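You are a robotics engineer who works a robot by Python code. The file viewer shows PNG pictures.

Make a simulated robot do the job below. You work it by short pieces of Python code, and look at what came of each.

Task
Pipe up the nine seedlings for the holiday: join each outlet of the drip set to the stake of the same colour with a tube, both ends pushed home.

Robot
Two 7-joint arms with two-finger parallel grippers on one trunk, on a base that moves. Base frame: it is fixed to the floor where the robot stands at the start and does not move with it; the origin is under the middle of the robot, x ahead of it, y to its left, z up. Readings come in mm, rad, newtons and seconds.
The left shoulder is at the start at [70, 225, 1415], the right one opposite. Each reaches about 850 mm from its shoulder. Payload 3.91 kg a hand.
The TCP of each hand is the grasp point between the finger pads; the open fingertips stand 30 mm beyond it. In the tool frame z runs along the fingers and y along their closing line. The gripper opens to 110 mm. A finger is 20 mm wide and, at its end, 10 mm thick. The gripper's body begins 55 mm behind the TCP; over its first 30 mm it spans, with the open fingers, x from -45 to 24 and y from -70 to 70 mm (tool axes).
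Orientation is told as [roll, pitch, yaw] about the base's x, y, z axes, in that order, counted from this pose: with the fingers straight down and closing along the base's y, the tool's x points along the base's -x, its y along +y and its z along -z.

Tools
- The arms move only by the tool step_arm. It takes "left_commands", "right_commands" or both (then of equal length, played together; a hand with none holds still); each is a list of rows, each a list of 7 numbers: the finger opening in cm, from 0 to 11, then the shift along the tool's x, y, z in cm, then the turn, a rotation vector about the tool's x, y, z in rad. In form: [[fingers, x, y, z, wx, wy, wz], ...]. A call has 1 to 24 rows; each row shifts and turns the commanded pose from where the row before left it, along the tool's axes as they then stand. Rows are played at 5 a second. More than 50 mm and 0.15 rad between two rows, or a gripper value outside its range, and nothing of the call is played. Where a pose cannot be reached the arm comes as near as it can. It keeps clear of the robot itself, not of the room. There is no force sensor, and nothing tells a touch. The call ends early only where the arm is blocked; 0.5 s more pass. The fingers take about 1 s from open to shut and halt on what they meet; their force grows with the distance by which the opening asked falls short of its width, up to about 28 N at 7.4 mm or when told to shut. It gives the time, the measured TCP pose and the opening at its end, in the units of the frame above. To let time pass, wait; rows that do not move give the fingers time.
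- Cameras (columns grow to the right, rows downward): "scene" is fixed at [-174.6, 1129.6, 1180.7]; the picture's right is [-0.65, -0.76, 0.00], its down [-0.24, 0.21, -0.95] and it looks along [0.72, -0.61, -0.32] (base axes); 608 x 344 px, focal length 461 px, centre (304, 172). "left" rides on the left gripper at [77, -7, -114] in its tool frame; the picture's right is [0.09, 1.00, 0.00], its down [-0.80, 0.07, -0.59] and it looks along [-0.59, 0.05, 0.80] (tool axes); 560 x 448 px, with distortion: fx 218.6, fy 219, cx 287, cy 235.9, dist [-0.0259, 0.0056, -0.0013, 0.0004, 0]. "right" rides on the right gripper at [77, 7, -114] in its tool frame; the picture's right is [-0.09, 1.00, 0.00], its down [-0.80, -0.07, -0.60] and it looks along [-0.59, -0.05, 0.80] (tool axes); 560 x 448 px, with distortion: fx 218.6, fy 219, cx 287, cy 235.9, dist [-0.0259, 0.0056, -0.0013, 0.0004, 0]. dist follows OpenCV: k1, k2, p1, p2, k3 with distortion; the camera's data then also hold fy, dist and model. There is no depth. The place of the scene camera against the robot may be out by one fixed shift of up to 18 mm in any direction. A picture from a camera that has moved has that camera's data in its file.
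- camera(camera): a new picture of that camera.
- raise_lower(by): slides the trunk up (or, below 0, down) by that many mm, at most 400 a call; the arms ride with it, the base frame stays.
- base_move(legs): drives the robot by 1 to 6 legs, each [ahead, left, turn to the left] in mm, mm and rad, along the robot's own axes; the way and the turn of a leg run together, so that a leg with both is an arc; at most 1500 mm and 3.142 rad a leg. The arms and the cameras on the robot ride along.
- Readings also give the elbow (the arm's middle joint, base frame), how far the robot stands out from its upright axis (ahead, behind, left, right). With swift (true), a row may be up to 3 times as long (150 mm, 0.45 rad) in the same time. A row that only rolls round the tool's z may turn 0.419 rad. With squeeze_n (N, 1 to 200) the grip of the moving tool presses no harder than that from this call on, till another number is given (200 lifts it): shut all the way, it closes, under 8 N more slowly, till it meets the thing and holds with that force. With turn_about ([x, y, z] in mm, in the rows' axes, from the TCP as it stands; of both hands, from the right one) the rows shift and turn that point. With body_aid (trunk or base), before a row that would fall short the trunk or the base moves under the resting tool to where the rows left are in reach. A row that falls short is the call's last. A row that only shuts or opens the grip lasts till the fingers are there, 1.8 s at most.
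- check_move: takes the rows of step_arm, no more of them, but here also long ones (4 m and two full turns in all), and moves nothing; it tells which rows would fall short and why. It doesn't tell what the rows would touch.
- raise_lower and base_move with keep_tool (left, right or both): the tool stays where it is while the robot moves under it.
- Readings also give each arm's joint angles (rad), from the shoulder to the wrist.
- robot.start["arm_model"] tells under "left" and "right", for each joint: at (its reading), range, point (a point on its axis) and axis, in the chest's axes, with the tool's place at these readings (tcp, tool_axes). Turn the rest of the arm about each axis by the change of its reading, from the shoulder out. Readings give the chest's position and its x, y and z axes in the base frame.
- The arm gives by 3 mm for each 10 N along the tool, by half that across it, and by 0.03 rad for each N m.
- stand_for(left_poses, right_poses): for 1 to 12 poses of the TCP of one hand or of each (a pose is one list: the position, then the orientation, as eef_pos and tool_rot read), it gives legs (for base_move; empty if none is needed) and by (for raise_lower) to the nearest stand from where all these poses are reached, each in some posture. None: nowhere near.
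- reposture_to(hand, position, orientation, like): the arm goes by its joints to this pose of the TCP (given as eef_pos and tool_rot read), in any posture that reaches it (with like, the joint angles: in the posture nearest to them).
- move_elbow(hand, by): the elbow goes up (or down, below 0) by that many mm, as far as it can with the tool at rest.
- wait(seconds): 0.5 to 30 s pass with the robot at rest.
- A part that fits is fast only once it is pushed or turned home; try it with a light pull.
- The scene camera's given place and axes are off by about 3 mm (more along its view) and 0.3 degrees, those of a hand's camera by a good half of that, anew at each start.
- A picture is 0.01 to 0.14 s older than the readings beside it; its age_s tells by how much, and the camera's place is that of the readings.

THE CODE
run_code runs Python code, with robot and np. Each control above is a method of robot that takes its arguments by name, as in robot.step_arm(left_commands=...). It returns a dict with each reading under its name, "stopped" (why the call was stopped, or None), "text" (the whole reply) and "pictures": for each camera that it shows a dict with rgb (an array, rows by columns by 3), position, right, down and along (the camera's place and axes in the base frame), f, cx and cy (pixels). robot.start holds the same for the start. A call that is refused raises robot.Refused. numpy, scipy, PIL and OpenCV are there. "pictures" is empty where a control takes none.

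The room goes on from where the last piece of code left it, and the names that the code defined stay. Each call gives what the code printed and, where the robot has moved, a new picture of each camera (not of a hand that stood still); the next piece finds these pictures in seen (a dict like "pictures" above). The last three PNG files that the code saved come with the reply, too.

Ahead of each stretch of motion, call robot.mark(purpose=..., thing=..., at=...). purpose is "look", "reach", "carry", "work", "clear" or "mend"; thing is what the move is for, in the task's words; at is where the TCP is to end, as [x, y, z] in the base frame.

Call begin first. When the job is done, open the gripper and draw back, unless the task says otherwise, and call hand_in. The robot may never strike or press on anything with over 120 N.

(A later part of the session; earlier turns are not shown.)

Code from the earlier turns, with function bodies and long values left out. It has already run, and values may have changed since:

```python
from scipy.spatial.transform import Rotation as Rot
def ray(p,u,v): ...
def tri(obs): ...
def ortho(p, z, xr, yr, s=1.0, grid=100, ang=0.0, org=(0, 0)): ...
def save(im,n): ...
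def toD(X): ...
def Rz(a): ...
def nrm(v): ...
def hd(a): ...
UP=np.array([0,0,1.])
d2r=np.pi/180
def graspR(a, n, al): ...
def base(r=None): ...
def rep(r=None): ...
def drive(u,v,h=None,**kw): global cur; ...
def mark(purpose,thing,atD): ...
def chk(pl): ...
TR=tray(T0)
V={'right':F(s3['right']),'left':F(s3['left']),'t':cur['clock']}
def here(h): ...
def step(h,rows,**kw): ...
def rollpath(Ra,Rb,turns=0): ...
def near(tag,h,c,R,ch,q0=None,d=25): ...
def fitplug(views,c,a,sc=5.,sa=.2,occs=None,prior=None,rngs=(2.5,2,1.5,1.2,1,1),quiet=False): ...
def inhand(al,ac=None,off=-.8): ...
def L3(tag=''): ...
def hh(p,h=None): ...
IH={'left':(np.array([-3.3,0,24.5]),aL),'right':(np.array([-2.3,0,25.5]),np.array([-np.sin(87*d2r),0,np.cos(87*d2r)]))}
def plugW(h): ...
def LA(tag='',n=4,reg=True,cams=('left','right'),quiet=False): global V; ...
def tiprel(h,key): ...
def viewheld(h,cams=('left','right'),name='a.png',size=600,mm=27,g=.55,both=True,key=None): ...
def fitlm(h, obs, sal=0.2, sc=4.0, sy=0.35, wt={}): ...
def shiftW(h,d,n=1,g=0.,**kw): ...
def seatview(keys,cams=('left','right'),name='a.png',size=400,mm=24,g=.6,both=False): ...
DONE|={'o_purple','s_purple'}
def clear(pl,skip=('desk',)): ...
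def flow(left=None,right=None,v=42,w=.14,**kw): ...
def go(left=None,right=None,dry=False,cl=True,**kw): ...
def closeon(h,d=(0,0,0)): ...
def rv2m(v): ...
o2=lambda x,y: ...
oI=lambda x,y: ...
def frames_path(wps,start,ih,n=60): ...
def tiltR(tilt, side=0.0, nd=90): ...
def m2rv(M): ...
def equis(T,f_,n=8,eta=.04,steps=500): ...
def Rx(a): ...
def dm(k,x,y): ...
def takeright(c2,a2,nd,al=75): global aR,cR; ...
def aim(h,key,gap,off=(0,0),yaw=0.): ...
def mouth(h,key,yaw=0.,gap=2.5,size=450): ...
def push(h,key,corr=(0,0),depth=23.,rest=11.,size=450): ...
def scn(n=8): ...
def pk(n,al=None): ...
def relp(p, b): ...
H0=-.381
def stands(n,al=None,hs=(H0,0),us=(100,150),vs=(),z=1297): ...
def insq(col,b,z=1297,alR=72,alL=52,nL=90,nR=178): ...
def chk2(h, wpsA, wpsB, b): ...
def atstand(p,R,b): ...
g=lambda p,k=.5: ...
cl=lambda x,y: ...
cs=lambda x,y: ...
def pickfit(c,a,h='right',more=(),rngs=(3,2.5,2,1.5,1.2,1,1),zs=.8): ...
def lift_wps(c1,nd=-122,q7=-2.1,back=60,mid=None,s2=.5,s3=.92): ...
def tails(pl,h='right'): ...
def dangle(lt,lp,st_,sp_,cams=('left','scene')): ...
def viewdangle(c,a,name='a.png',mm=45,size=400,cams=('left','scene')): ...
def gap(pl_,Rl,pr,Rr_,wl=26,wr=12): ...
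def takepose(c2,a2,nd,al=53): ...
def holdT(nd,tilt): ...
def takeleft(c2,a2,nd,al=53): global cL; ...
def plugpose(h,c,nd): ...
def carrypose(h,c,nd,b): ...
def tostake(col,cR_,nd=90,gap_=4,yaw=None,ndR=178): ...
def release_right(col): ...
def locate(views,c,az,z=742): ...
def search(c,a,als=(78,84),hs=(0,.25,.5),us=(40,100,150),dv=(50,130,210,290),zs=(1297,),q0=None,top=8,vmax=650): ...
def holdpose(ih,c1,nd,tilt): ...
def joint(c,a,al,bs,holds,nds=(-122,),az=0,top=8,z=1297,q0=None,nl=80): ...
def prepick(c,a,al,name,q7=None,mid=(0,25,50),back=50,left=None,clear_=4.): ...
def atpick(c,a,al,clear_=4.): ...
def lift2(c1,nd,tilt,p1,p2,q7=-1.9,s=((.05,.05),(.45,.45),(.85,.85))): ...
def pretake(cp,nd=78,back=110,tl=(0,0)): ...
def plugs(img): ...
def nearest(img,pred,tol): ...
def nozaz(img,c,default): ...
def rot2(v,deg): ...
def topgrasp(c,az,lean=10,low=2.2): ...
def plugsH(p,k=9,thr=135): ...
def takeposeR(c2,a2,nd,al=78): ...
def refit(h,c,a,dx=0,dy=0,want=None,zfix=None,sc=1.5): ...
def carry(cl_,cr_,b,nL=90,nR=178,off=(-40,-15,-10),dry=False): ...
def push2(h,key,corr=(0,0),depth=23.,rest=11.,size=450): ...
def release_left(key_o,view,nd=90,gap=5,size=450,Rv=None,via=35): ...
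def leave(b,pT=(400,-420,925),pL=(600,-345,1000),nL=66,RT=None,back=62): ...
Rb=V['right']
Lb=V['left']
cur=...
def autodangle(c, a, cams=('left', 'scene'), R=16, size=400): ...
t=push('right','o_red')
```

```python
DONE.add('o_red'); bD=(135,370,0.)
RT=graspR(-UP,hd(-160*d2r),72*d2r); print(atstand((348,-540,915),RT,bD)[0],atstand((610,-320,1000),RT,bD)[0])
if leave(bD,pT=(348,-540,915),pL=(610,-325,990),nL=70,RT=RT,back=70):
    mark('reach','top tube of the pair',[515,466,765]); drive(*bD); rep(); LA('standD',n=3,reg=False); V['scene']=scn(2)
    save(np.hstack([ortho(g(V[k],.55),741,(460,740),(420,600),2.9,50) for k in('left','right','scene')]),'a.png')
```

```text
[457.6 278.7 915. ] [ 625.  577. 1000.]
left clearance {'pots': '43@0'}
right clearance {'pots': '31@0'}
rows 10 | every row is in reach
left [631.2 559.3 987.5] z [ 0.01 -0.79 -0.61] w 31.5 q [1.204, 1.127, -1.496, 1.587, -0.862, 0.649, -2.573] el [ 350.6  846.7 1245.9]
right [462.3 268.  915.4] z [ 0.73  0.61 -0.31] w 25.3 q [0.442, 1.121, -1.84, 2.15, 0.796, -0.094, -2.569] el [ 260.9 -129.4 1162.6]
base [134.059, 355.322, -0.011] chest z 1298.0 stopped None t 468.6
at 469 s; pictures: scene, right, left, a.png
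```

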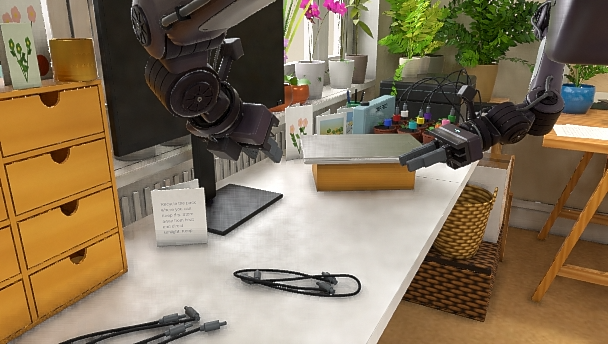

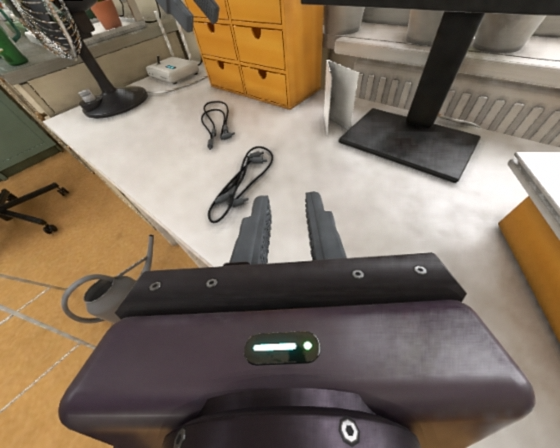

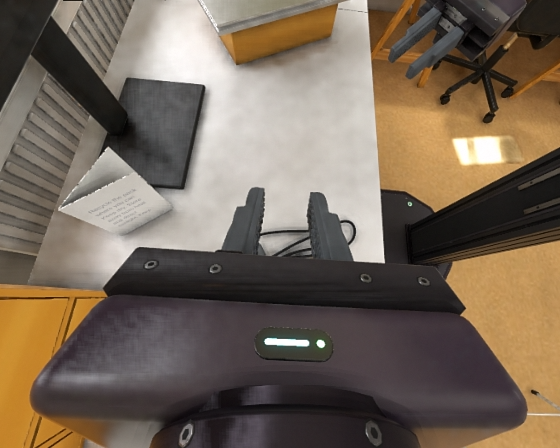

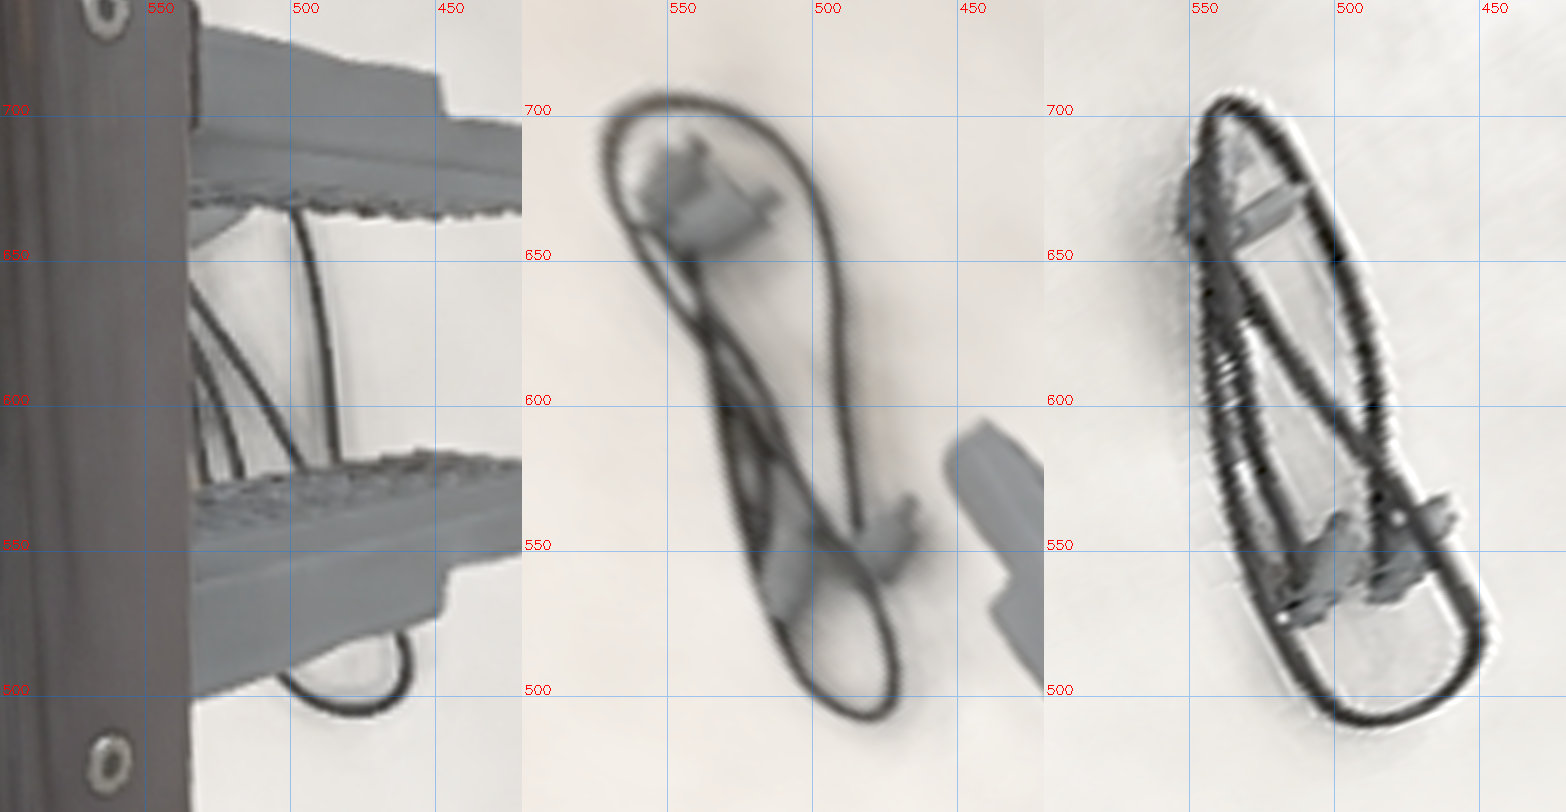

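```python
p,R=topgrasp((516,462.5),182,0,low=4); tp,tR=here('left'); f,ro=rollpath(tR,R); print(ro); mark('reach','top tube of the pair',p)
wL=[(.6,p+[8,10,75],f(.92),2.2),(.8,p+[0,0,35],R,2.2),(1,p,R,2.2)]
pl,sw=flow(wL,None,v=30,w=.13); pr,Rr_=here('right'); print(min(int(gap(a,b,pr,Rr_).split()[0]) for a,b in zip(*pl[1]['left'])))
if go(wL,None,v=30,w=.13): L3('atD'); rep()
```

```text
-1.6007560579824653
99
left clearance {}
rows 18 | every row is in reach
left [516.7 462.7 768.4] z [-0.  0. -1.] w 22.0 q [0.937, 0.541, -1.639, 1.562, -1.136, -0.531, -0.602] el [ 425.2  719.  1137.5]
right [463.  268.5 915.4] z [ 0.73  0.61 -0.31] w 25.3 q [0.443, 1.122, -1.84, 2.154, 0.796, -0.094, -2.569] el [ 260.9 -129.4 1162.6]
base [134.096, 355.415, -0.011] chest z 1296.0 stopped None t 473.3
at 473 s; pictures: scene, left
```

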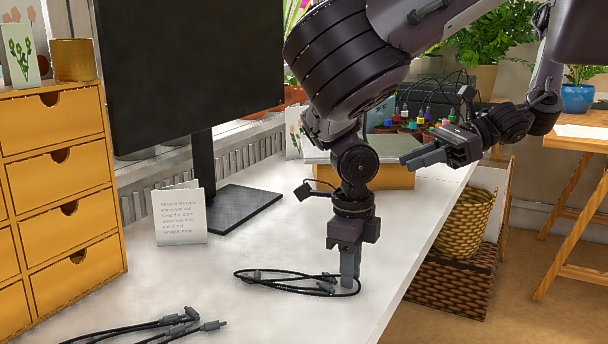

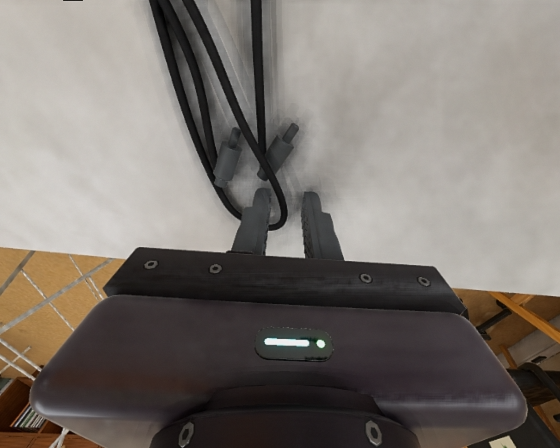

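```python
step('left',[[.2,0,0,0,0,0,0]]); print(cur['left_gripper_width']); tp,tR=here('left')
Rl_=Rot.from_rotvec([-42*d2r,0,0]).as_matrix()@tR; print(Rl_[:,2]); f,ro=rollpath(tR,Rl_); pl_=np.array([625,440,1165.])
mark('carry','tube for the pink seedling',pl_)
if 2<cur['left_gripper_width']<7 and go([(.3,np.array([545,475,870.]),f(.05),.2),(.65,np.array([600,480,1030.]),f(.6),.2),(1,pl_,Rl_,.2)],None,v=26,w=.1):
    cur=robot.wait(seconds=1.); L3('holdD'); rep()
```

```text
4.2
[-0.  -0.7 -0.7]
left clearance {}
rows 19 | every row is in reach
off left [-2.   3.3  0.8] 0.008
left [ 623.   443.2 1165.6] z [-0.01 -0.67 -0.74] w 4.2 q [1.548, 0.923, -1.279, 1.827, -1.21, 0.475, -0.464] el [ 406.7  808.2 1292.6]
right [462.1 268.9 915.5] z [ 0.72  0.61 -0.31] w 25.3 q [0.45, 1.134, -1.843, 2.176, 0.792, -0.103, -2.574] el [ 258.2 -132.7 1159.1]
base [134.096, 355.415, -0.011] chest z 1290.9 stopped None t 480.0
at 480 s; pictures: scene, left
```

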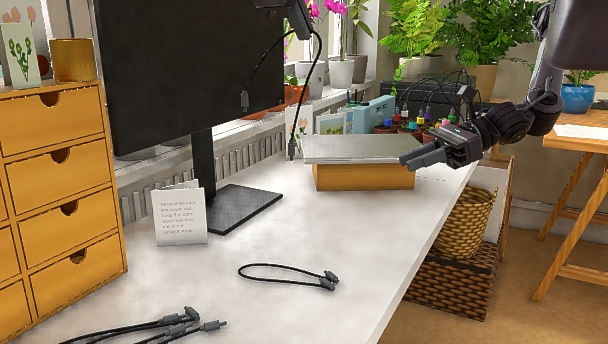

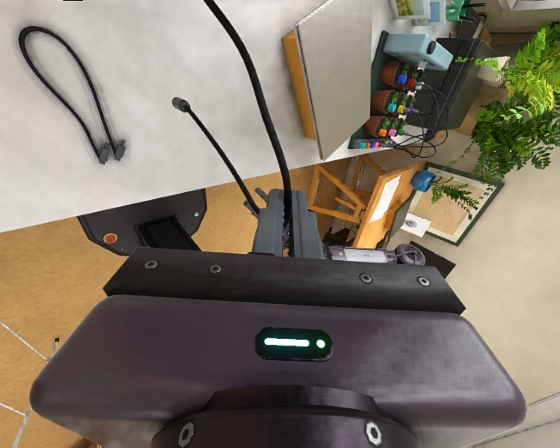

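```python
L3('hangD'); c0,e=tri([(V['left'],180,104),(V['scene'],291,149)]); print(c0,e)
c2,a2=autodangle(c0,nrm([.15,0,-1])); ch=(toD(cur['chest position']),Rz(base()[2]))
for nd in (-120,-140):
    g2,Rg,cR=takeposeR(c2,a2,nd); print(nd,g2,Rg[:,2],gap(*here('left'),g2,Rg,5,30)); near('','right',g2,Rg,ch,d=0)
o,d_=ray(V['scene'],245,100); print([o+d_*(v-o[1])/d_[1] for v in(400,430)])
```

```text
[654.3 418.7 945.1] [0.4, 0.4]
coarse [654.  418.1 947.1] [0.5, 0.5]
plug [654.2 419.  946.4] [ 0.03  -0.004 -1.   ] sd [0.1, 0.18, 0.28] [0.011, 0.012] bias [-0.03, 0.05] n [72, 98] rms 0.54
-120 [642.5 399.3 954.7] [ 0.5  0.8 -0.2] 120 L[-10.0, 12.0, 30.0] R[109.0, 0.0, -121.0]
               e0.000 m0.81 [ 0.89  0.7  -1.66  1.69  0.24  0.05 -2.19] [ 388.  -48. 1136.]
-140 [636.5 404.4 954.5] [ 0.8  0.6 -0.2] 112 L[-10.0, 12.0, 30.0] R[109.0, 0.0, -121.0]
               e0.000 m0.64 [ 0.7   0.61 -1.6   1.77  0.53 -0.32 -2.36] [ 366.  -27. 1094.]
[array([ 763.5,  400. , 1021. ]), array([ 742.5,  430. , 1027.5])]
at 480 s; pictures: a.png
```

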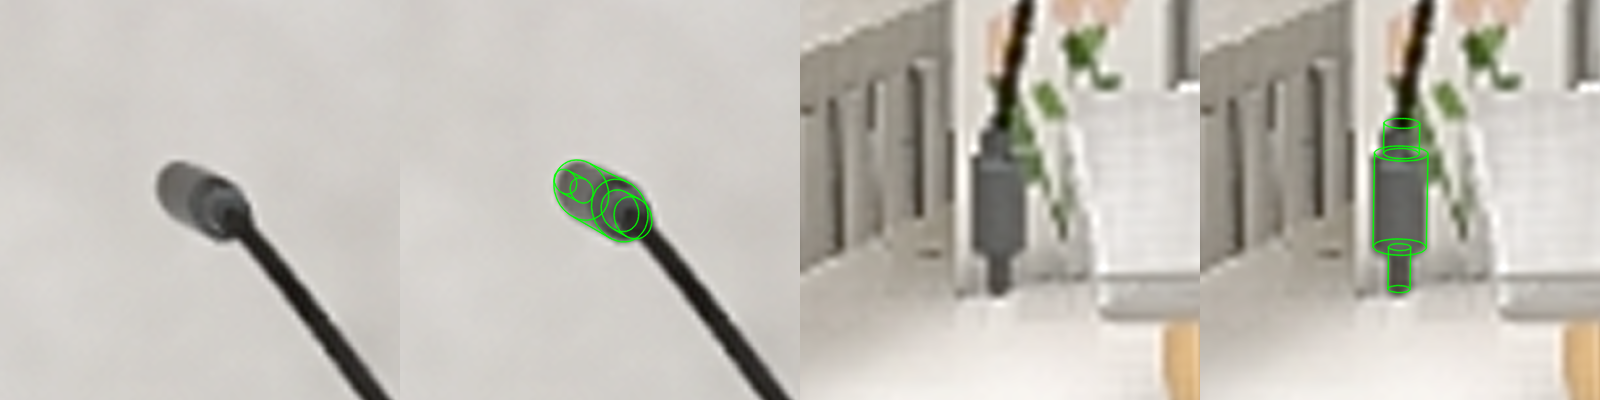

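```python
def takeR(c2,a2,nd,al=78,mid=None):
    global cR
    g2,Rg,cR=takeposeR(c2,a2,nd,al); old=V['left']; mark('reach','hanging plug of the tube',g2)
    if not go(None,[(.7,g2-Rg[:,2]*35,Rg,3.4),(1,g2,Rg,2.8)],v=24,w=.1): return c2,a2,None
    L3('atg'); p=V['right']
    c,a=fitplug([p,V['left']],c2,a2,sc=2,sa=.06,occs=[dict(hand=(p['tp'],p['tR'],p['w']),hulls=hh(p)),dict(hand=(p['tp'],p['tR'],p['w']),hulls=hh(V['left'],'right'))],rngs=(4,3,2.5,2,1.5,1.2,1,1)); viewdangle(c,a,mm=30,cams=('right','scene'))
    IH['right']=(p['tR'].T@(c-p['tp']),p['tR'].T@a); d=p['tR']@(IH['right'][0]-cR); print('in tool',IH['right'][0],np.round(IH['right'][1],3).tolist(),'want',cR,'move',d); return c,a,d
c3,a3,d=takeR(c2,a2,-135)
```

```text
right clearance {}
rows 12 | every row is in reach
plug [652.3 423.  945.2] [ 0.036  0.04  -0.999] sd [0.14, 0.16, 0.2] [0.007, 0.004] bias [-0.04, -0.06] n [85, 55] rms 0.76
in tool [-2.9 -3.1 25.2] [-0.97, -0.025, 0.241] want [-3.7  0.  24.1] move [-1.3  3.   0.5]
at 484 s; pictures: scene, right, a.png
```

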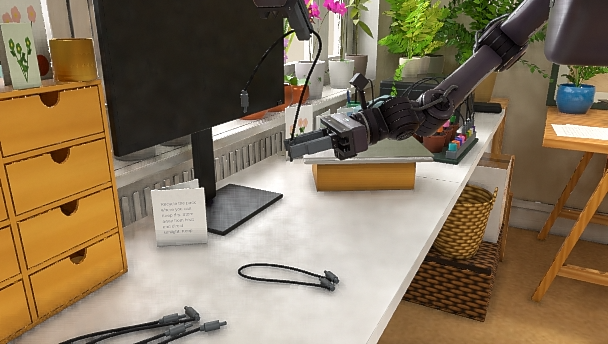

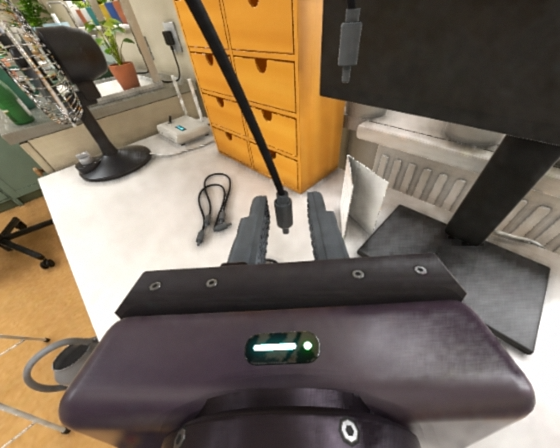

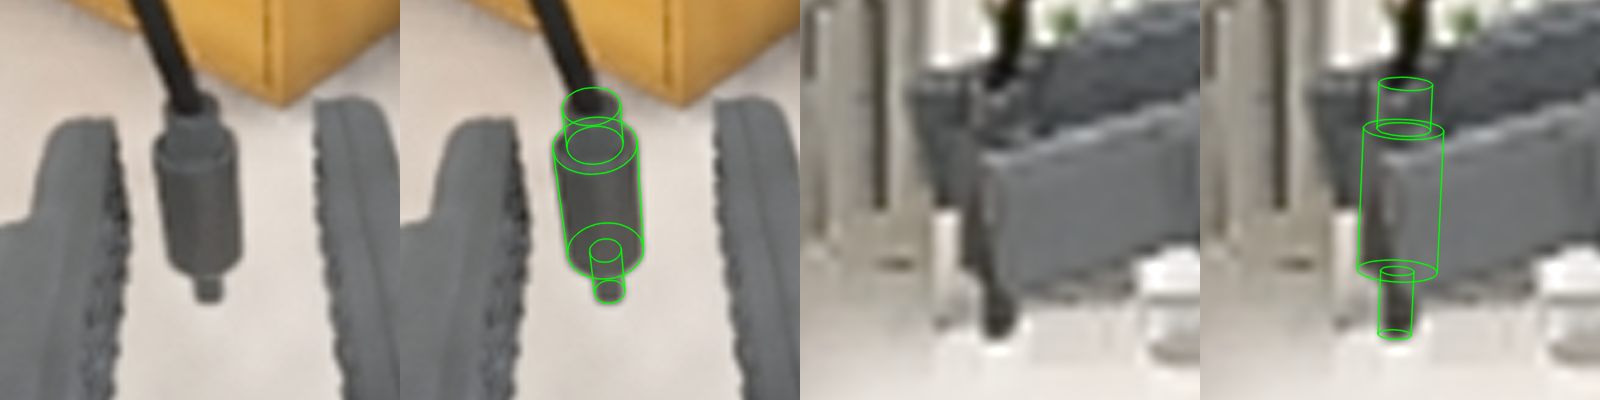

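```python
closeon('right',d); IH['right']=(cR,nrm(IH['right'][1]*[1,0,1])); L3('gripD')
ph,Rh=holdpose(IH['right'],(575,345,1075),-120,15); tpL,tRL=here('left')
pl_=np.array([700,365,1065.]); Rl_=tRL@Rz(0); Rl_=graspR(-UP,hd(90*d2r),50*d2r); f,ro=rollpath(tRL,Rl_); print(ro); Rl_=tRL@Rz(-.7); print('x',Rl_[:,0],'y',Rl_[:,1])
wR=[(.85,ph,Rh,0),(1,None,None,0)]; wL=[(.5,np.array([690,425,1135.]),None,.2),(1,pl_,Rl_,.2)]
pl,sw=flow(wL,wR,v=22,w=.09); gs=[int(gap(a,b,c,d_,5,12).split()[0]) for a,b,c,d_ in zip(*pl[1]['left'],*pl[1]['right'])]; print(gs); clear(pl); chk(pl)
```

```text
width 11.6
1.6004124622348095
x [ 0.7  0.5 -0.4] y [ 0.7 -0.6  0.5]
[113, 114, 120, 131, 125, 114, 106, 102, 99, 98, 97, 97, 96, 95, 95, 90, 86, 84]
left clearance {'monitor': '54@9'}
right clearance {}
rows 17 | every row is in reach
at 484 s; pictures: scene, right
```

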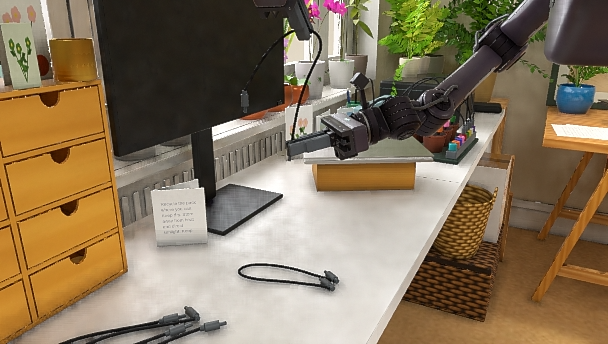

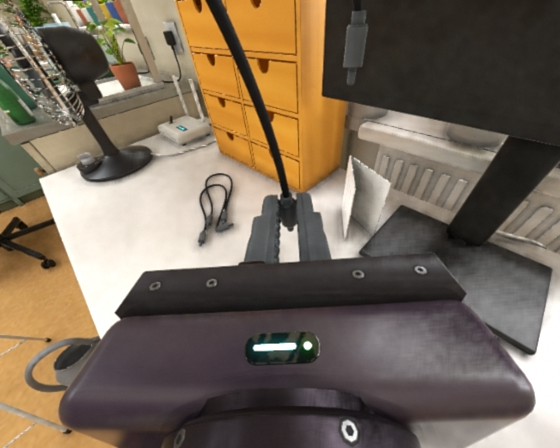

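```python
pl_=np.array([672,385,1085.]); wL=[(.5,np.array([665,445,1145.]),None,.2),(1,pl_,tRL,.2)]
pl,sw=flow(wL,wR,v=22,w=.09); gs=[int(gap(a,b,c,d_,5,12).split()[0]) for a,b,c,d_ in zip(*pl[1]['left'],*pl[1]['right'])]; print(gs)
mark('carry','tube for the pink seedling',ph)
if min(gs)>55 and go(wL,wR,v=22,w=.09):
    step('left',[[3.2,0,0,0,0,0,0]]); tp,tR=here('left'); pL,RL=pretake((648,350,866),nd=82,tl=(-.22,0),back=100); f,ro=rollpath(tR,RL); mark('reach','hanging plug of the tube',pL)
    go([(.25,tp-tR[:,2]*55+[0,10,0],f(.05),3.2),(.65,np.array([680,490,1020.]),f(.7),3.2),(1,pL,RL,3.2)],None,v=30,w=.13); cur=robot.wait(seconds=1.); L3('hangD2')
```

```text
[113, 114, 118, 128, 127, 115, 106, 103, 101, 90, 80, 72, 69, 69]
left clearance {}
right clearance {}
rows 13 | every row is in reach
left clearance {}
rows 16 | every row is in reach
at 495 s; pictures: scene, right, left
```

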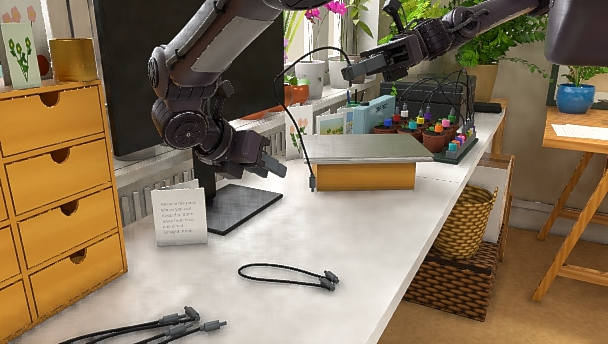

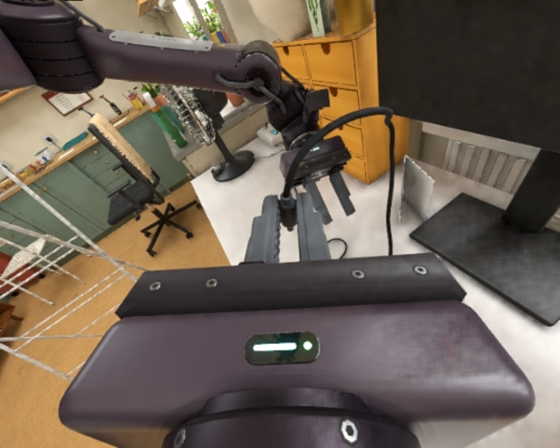

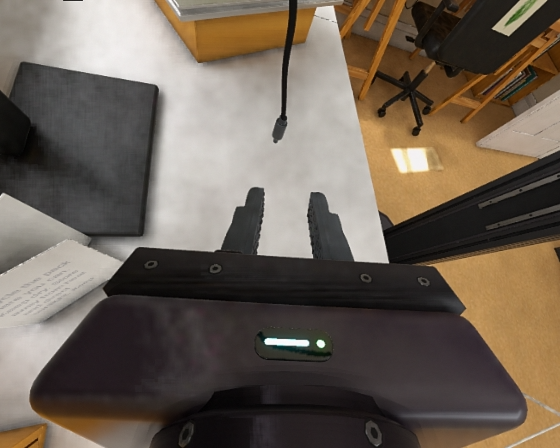

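```python
L3('hangD3'); c0,e=tri([(V['left'],280,129),(V['scene'],313,182)]); print(c0,e)
c2,a2=autodangle(c0,nrm([0,0,-1])); print(c2-plugW('right')[0])
```

```text
[654.9 329.1 852.6] [0.1, 0.1]
coarse [658.1 331.4 852.9] [0.1, 0.1]
plug [657.8 331.4 853. ] [-0.02  -0.027 -0.999] sd [0.1, 0.25, 0.28] [0.011, 0.008] bias [0.04, -0.11] n [86, 95] rms 0.49
[  82.3  -13.6 -222.2]
at 496 s; pictures: a.png
```

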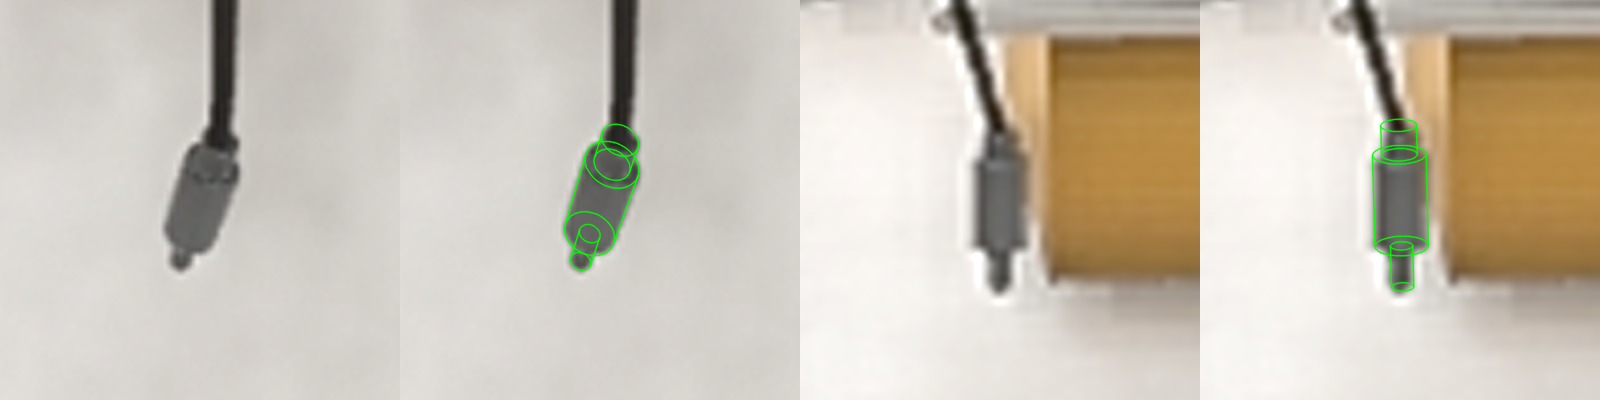

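```python
c3,a3=takeleft(c2,a2,86)
```

```text
left clearance {'card': '67@2'}
plug [658.8 333.1 855.5] [-0.02  -0.022 -1.   ] sd [0.07, 0.26, 0.45] [0.007, 0.005] bias [-0.0, 0.02] n [74, 88] rms 0.75
in tool [-4.   0.1 21.4] [-0.803, -0.001, 0.596] want [-4.1  0.  24. ] move [0.1 2.1 1.6]
at 498 s; pictures: scene, left, a.png
```

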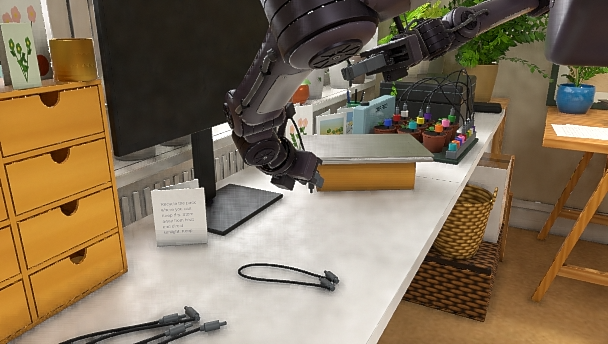

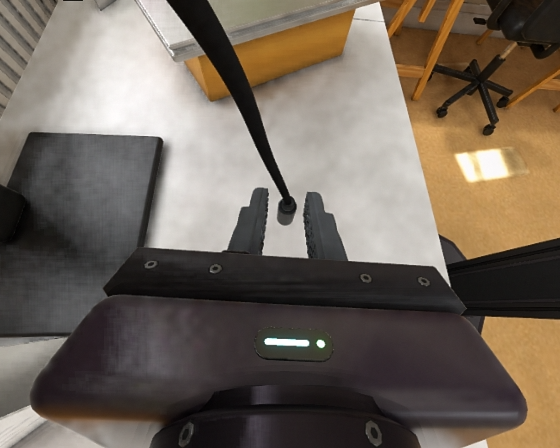

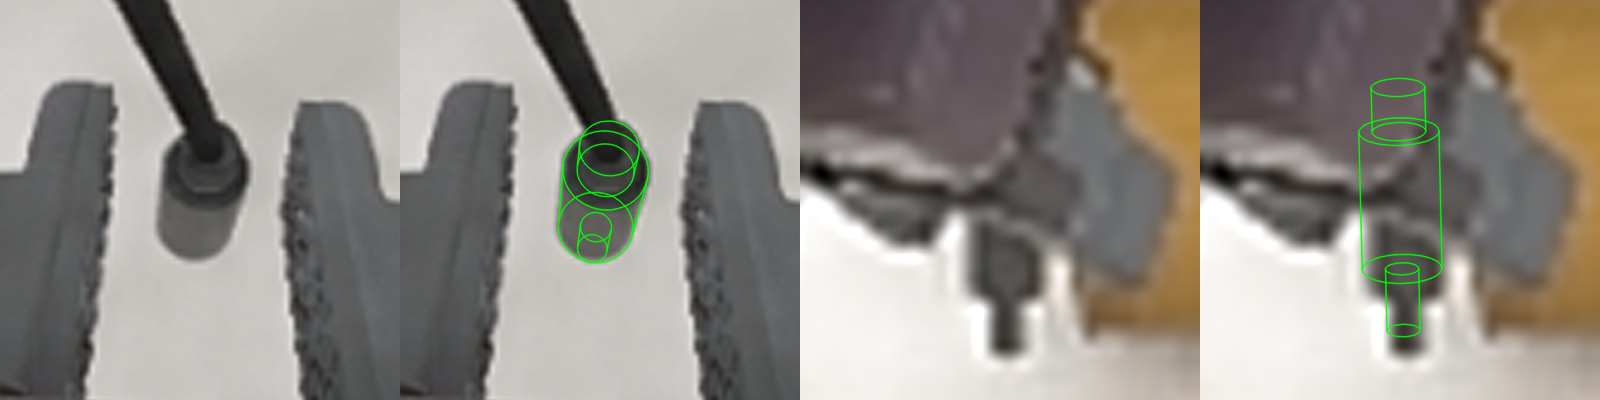

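```python
closeon('left',(.1,1.,-1.4)); IH['left']=inhand(54*d2r,ac=3.5,off=-1.2); L3('gripL')
bP=(61,-255,H0); mark('carry','tube to the pink stake and outlet',TR['s_pink']+[0,20,40])
if cur['left_gripper_width']>10.5 and carry((575,-345,925),(440,-335,895),bP,nL=90,nR=184):
    drive(*bP); rep(); LA('trayP',n=4); viewheld('left',name='a.png',size=500); viewheld('right',name='b.png',size=500)
```

```text
width 11.3
[639.6 473.6 942.9] [496.  408.3 904.4] [96, 99, 105, 115, 109, 102, 98, 90, 90, 93, 94, 96]
left clearance {}
right clearance {}
rows 11 | every row is in reach
left [ 576.8 -322.6  942. ] z [-0.   -0.81 -0.59] w 11.4 q [1.087, 1.075, -1.607, 1.787, -0.367, 0.216, -2.162] el [ 438.   117.1 1220.9]
right [ 417.9 -332.9  905.4] z [ 0.97  0.07 -0.25] w 11.6 q [0.276, 0.464, -1.705, 1.833, 1.119, -0.358, -2.834] el [  69.9 -620.1 1030.4]
base [67.405, -251.007, -0.38] chest z 1295.7 stopped None t 506.1
left reg [-0.46, -0.73, 0.47, 6.58, 1.64, 0.88, -0.05] inliers 464 / 523 rms 0.29 14
right reg [-0.5, -1.88, -1.17, 1.58, -1.95, -1.95, -0.14] inliers 510 / 577 rms 0.33 15
at 507 s; pictures: scene, right, left, a.png, b.png
```

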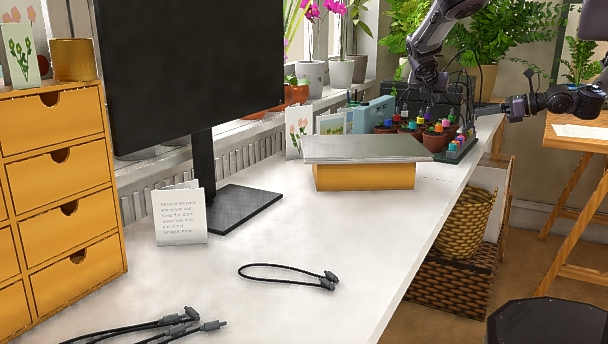

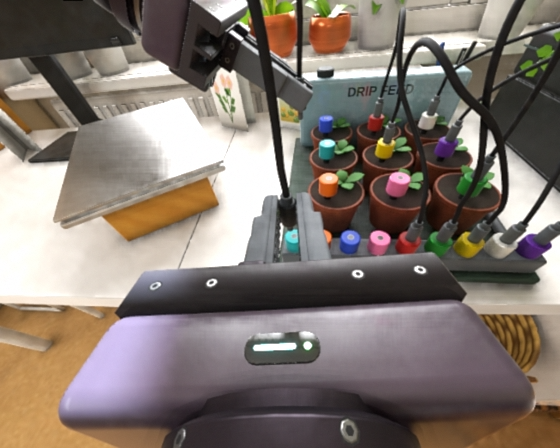

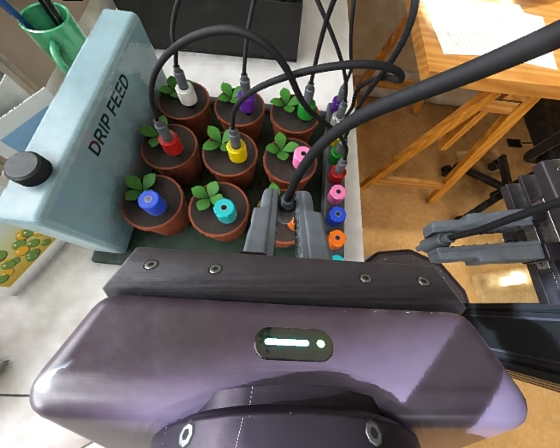

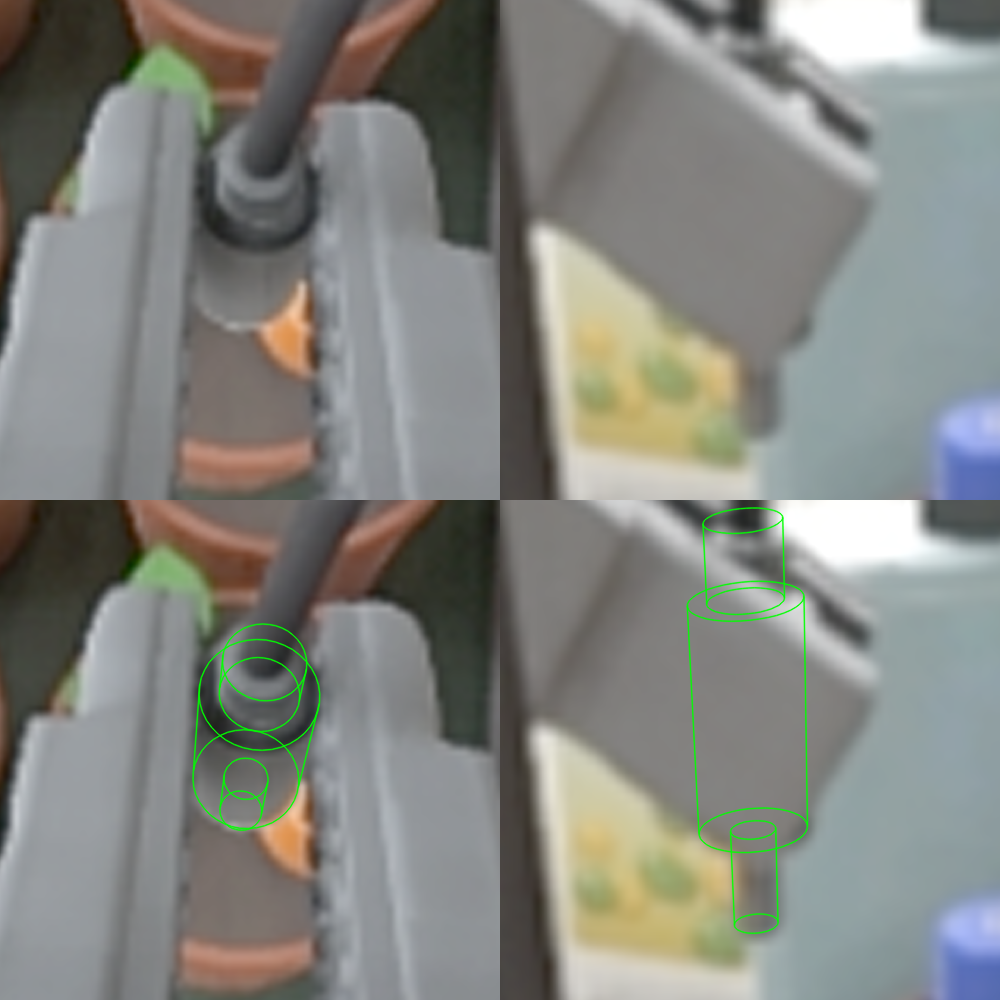

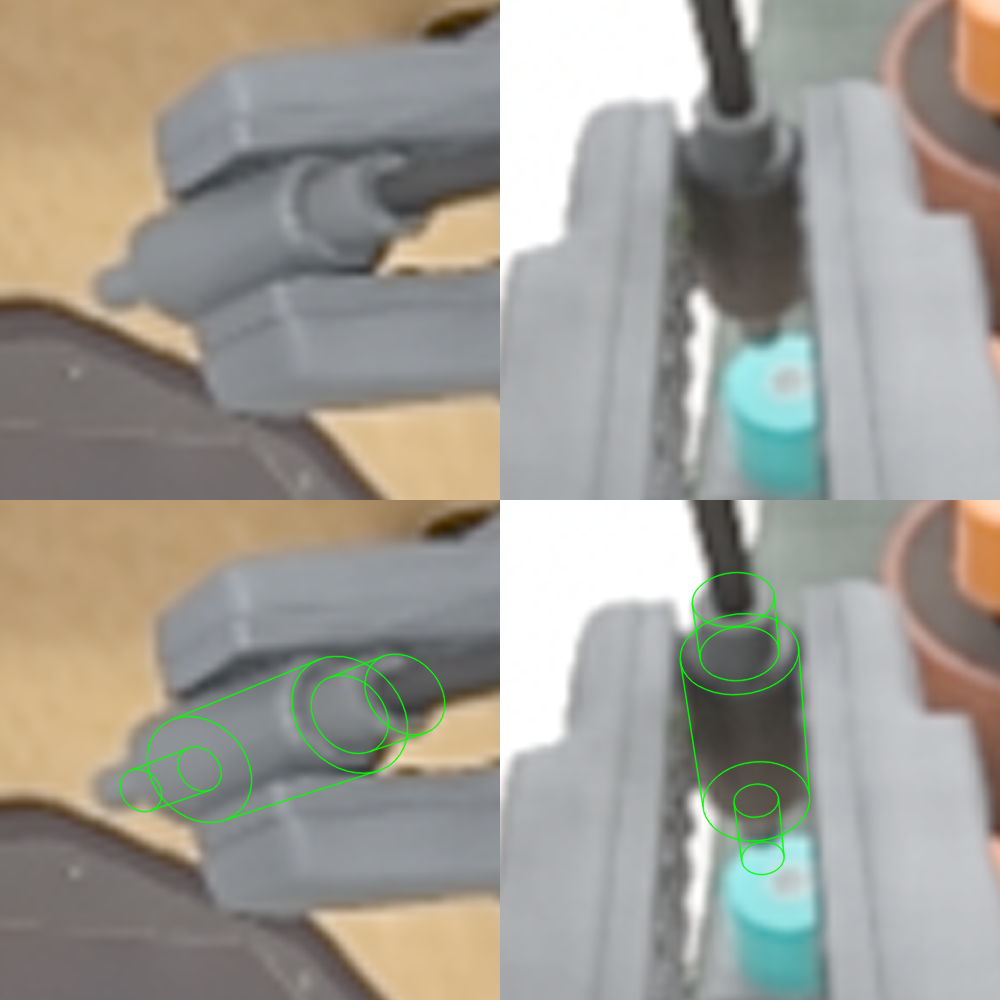

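```python
fitlm('left',{'left':{'tube':(261,180),'ring':(257,245),'bot':(242,328)},'right':{'tip':(261,438),'tube':(243,36)}})
fitlm('right',{'left':{'tube':(377,190),'ring':(282,222),'bot':(128,272),'tip':(94,293)},'right':{'tube':(234,116),'ring':(236,192),'bot':(255,322),'tip':(263,348)}})
viewheld('right',name='b.png',size=450,both=False)
print('yellow arch',tri([(V['left'],388,66),(V['right'],452,70)]),tri([(V['left'],300,70),(V['right'],425,41)]))
t=tostake('pink',(425,-415,840),gap_=5,ndR=181)
```

```text
left in hand [-4.6  0.3 25.2] alpha 54.2 ay 0.007 shoulder beyond pad 4.1 res [0.2, 0.7, -0.5, -0.1, -0.1, -0.3, -0.3, 0.0, 0.3, -0.1]
right in hand [-3.5  0.1 26.3] alpha 71.0 ay -0.000 shoulder beyond pad 4.0 res [-0.1, 1.3, 1.3, 0.8, 0.2, 1.3, -0.2, 0.3, 0.3, 0.1, 1.2, -0.6, 0.8, 0.0, 0.1, -0.0]
yellow arch (array([ 506.8, -446.6,  958.8]), [1.7, 1.7]) (array([ 571.1, -445.5,  957.5]), [5.0, 5.0])
left clearance {'pots': '8@9'}
right clearance {}
rows 9 | every row is in reach
left reg [-0.71, 0.06, -0.33, 10.21, 1.3, -0.81, 0.01] inliers 294 / 333 rms 0.31 10
right reg [-0.67, -0.64, -0.41, -0.21, -0.04, -1.28, -0.33] inliers 405 / 475 rms 0.34 14
left tip - s_pink [-1.94, -0.79, 5.29] tilt [-0.005, 0.007]
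at 509 s; pictures: scene, right, left, b.png, a.png
```

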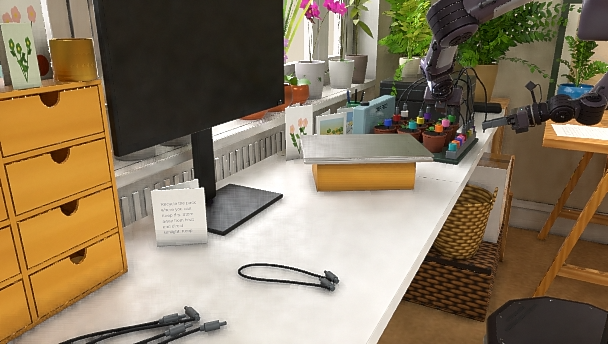

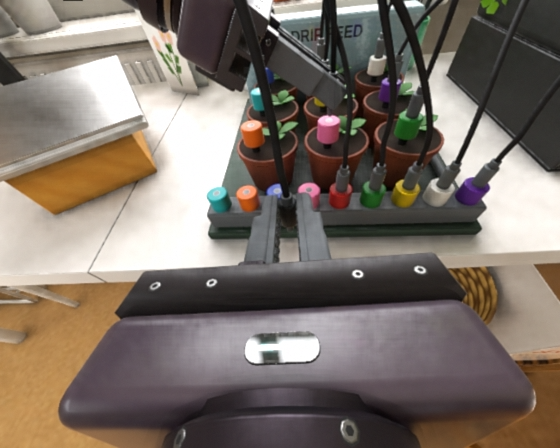

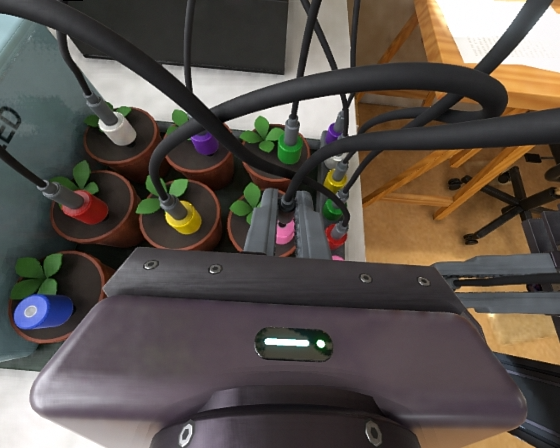

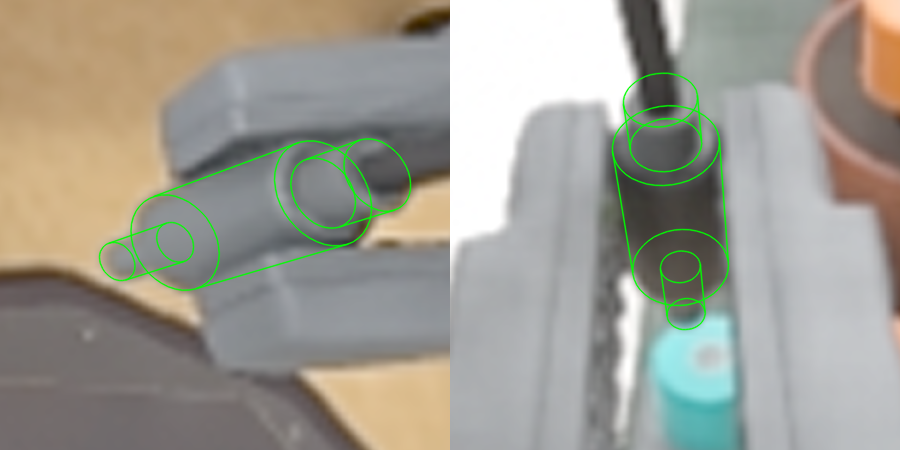

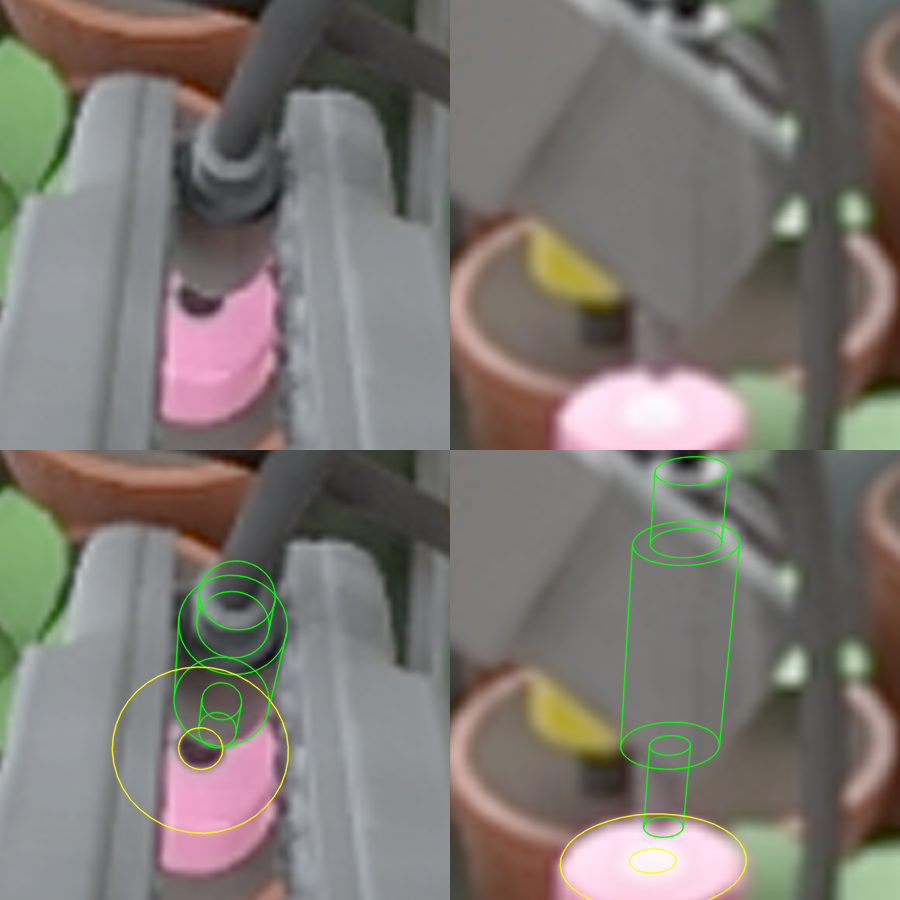

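```python
mark('work','plug into the pink stake',aim('left','s_pink',-10)[0]); t=push('left','s_pink',corr=(0,-.3))
```

```text
left tip - s_pink [2.66, -3.97, -2.76] tilt [-0.002, -0.024]
width 11.4
at 511 s; pictures: scene, left, a.png
```

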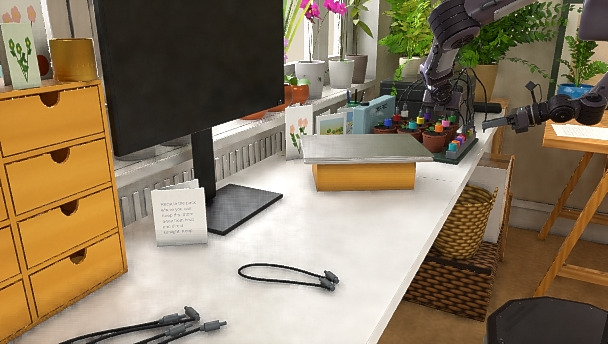

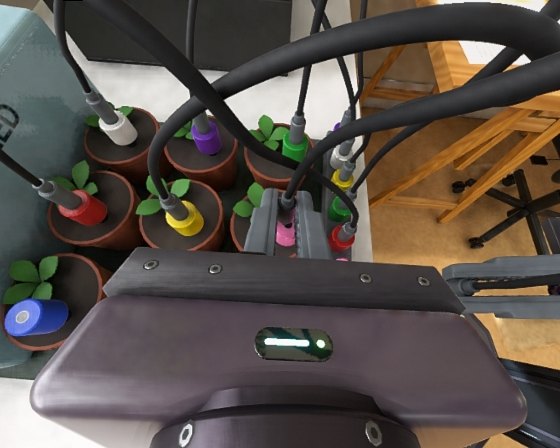

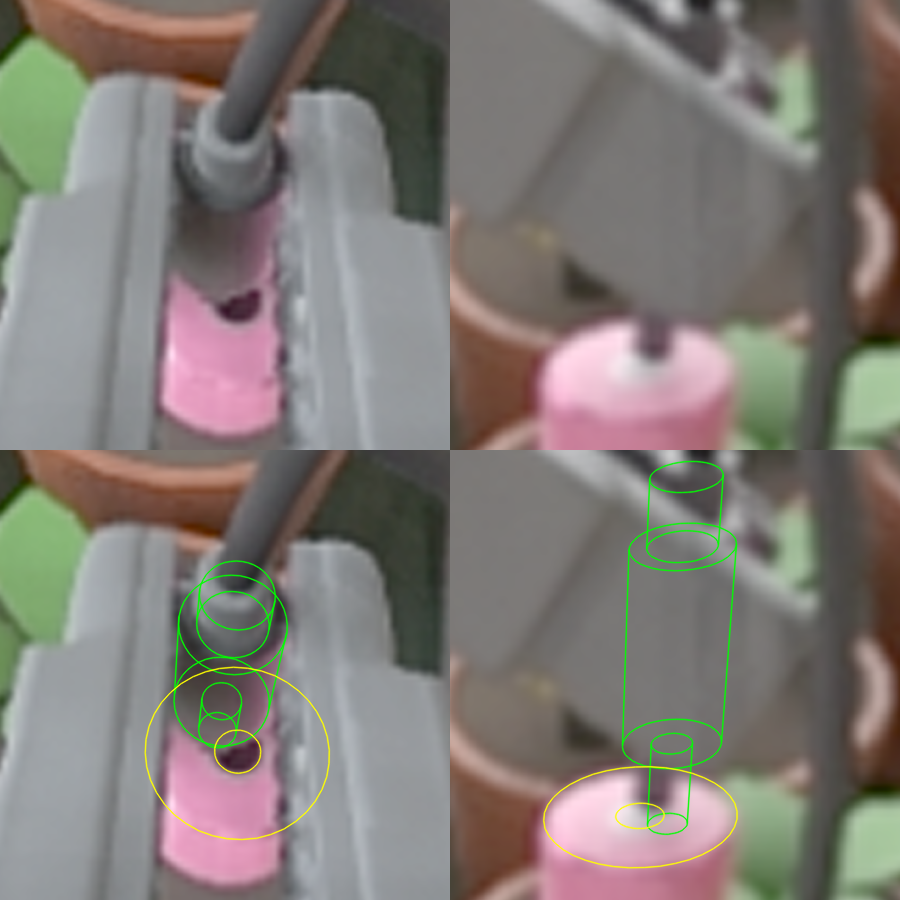

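```python
mark('mend','plug into the pink stake',aim('left','s_pink',4)[0]); shiftW('left',(0,0,14),n=2); LA('re',n=4); tiprel('left','s_pink'); viewheld('left',size=550,key='s_pink',mm=30); rep()
```

```text
left reg [0.91, 0.15, 0.75, 7.6, 3.3, 0.26, -0.12] inliers 306 / 358 rms 0.34 10
right reg [-1.15, -0.56, -0.3, 0.21, -0.56, -2.06, -0.32] inliers 426 / 491 rms 0.33 15
left tip - s_pink [2.62, -0.22, 4.02] tilt [0.0, 0.004]
left [ 554.9 -442.6  880.4] z [ 0.   -0.81 -0.58] w 11.4 q [0.993, 0.679, -1.618, 1.518, -0.279, 0.075, -2.173] el [ 468.2   17.9 1158.8]
right [ 402.6 -414.6  853.9] z [ 0.95  0.02 -0.33] w 11.6 q [0.269, 0.649, -1.672, 1.805, 1.035, -0.332, -2.632] el [  46.1 -660.6 1053.2]
base [67.367, -251.1, -0.38] chest z 1295.9 stopped None t 511.9
at 512 s; pictures: scene, left, a.png
```

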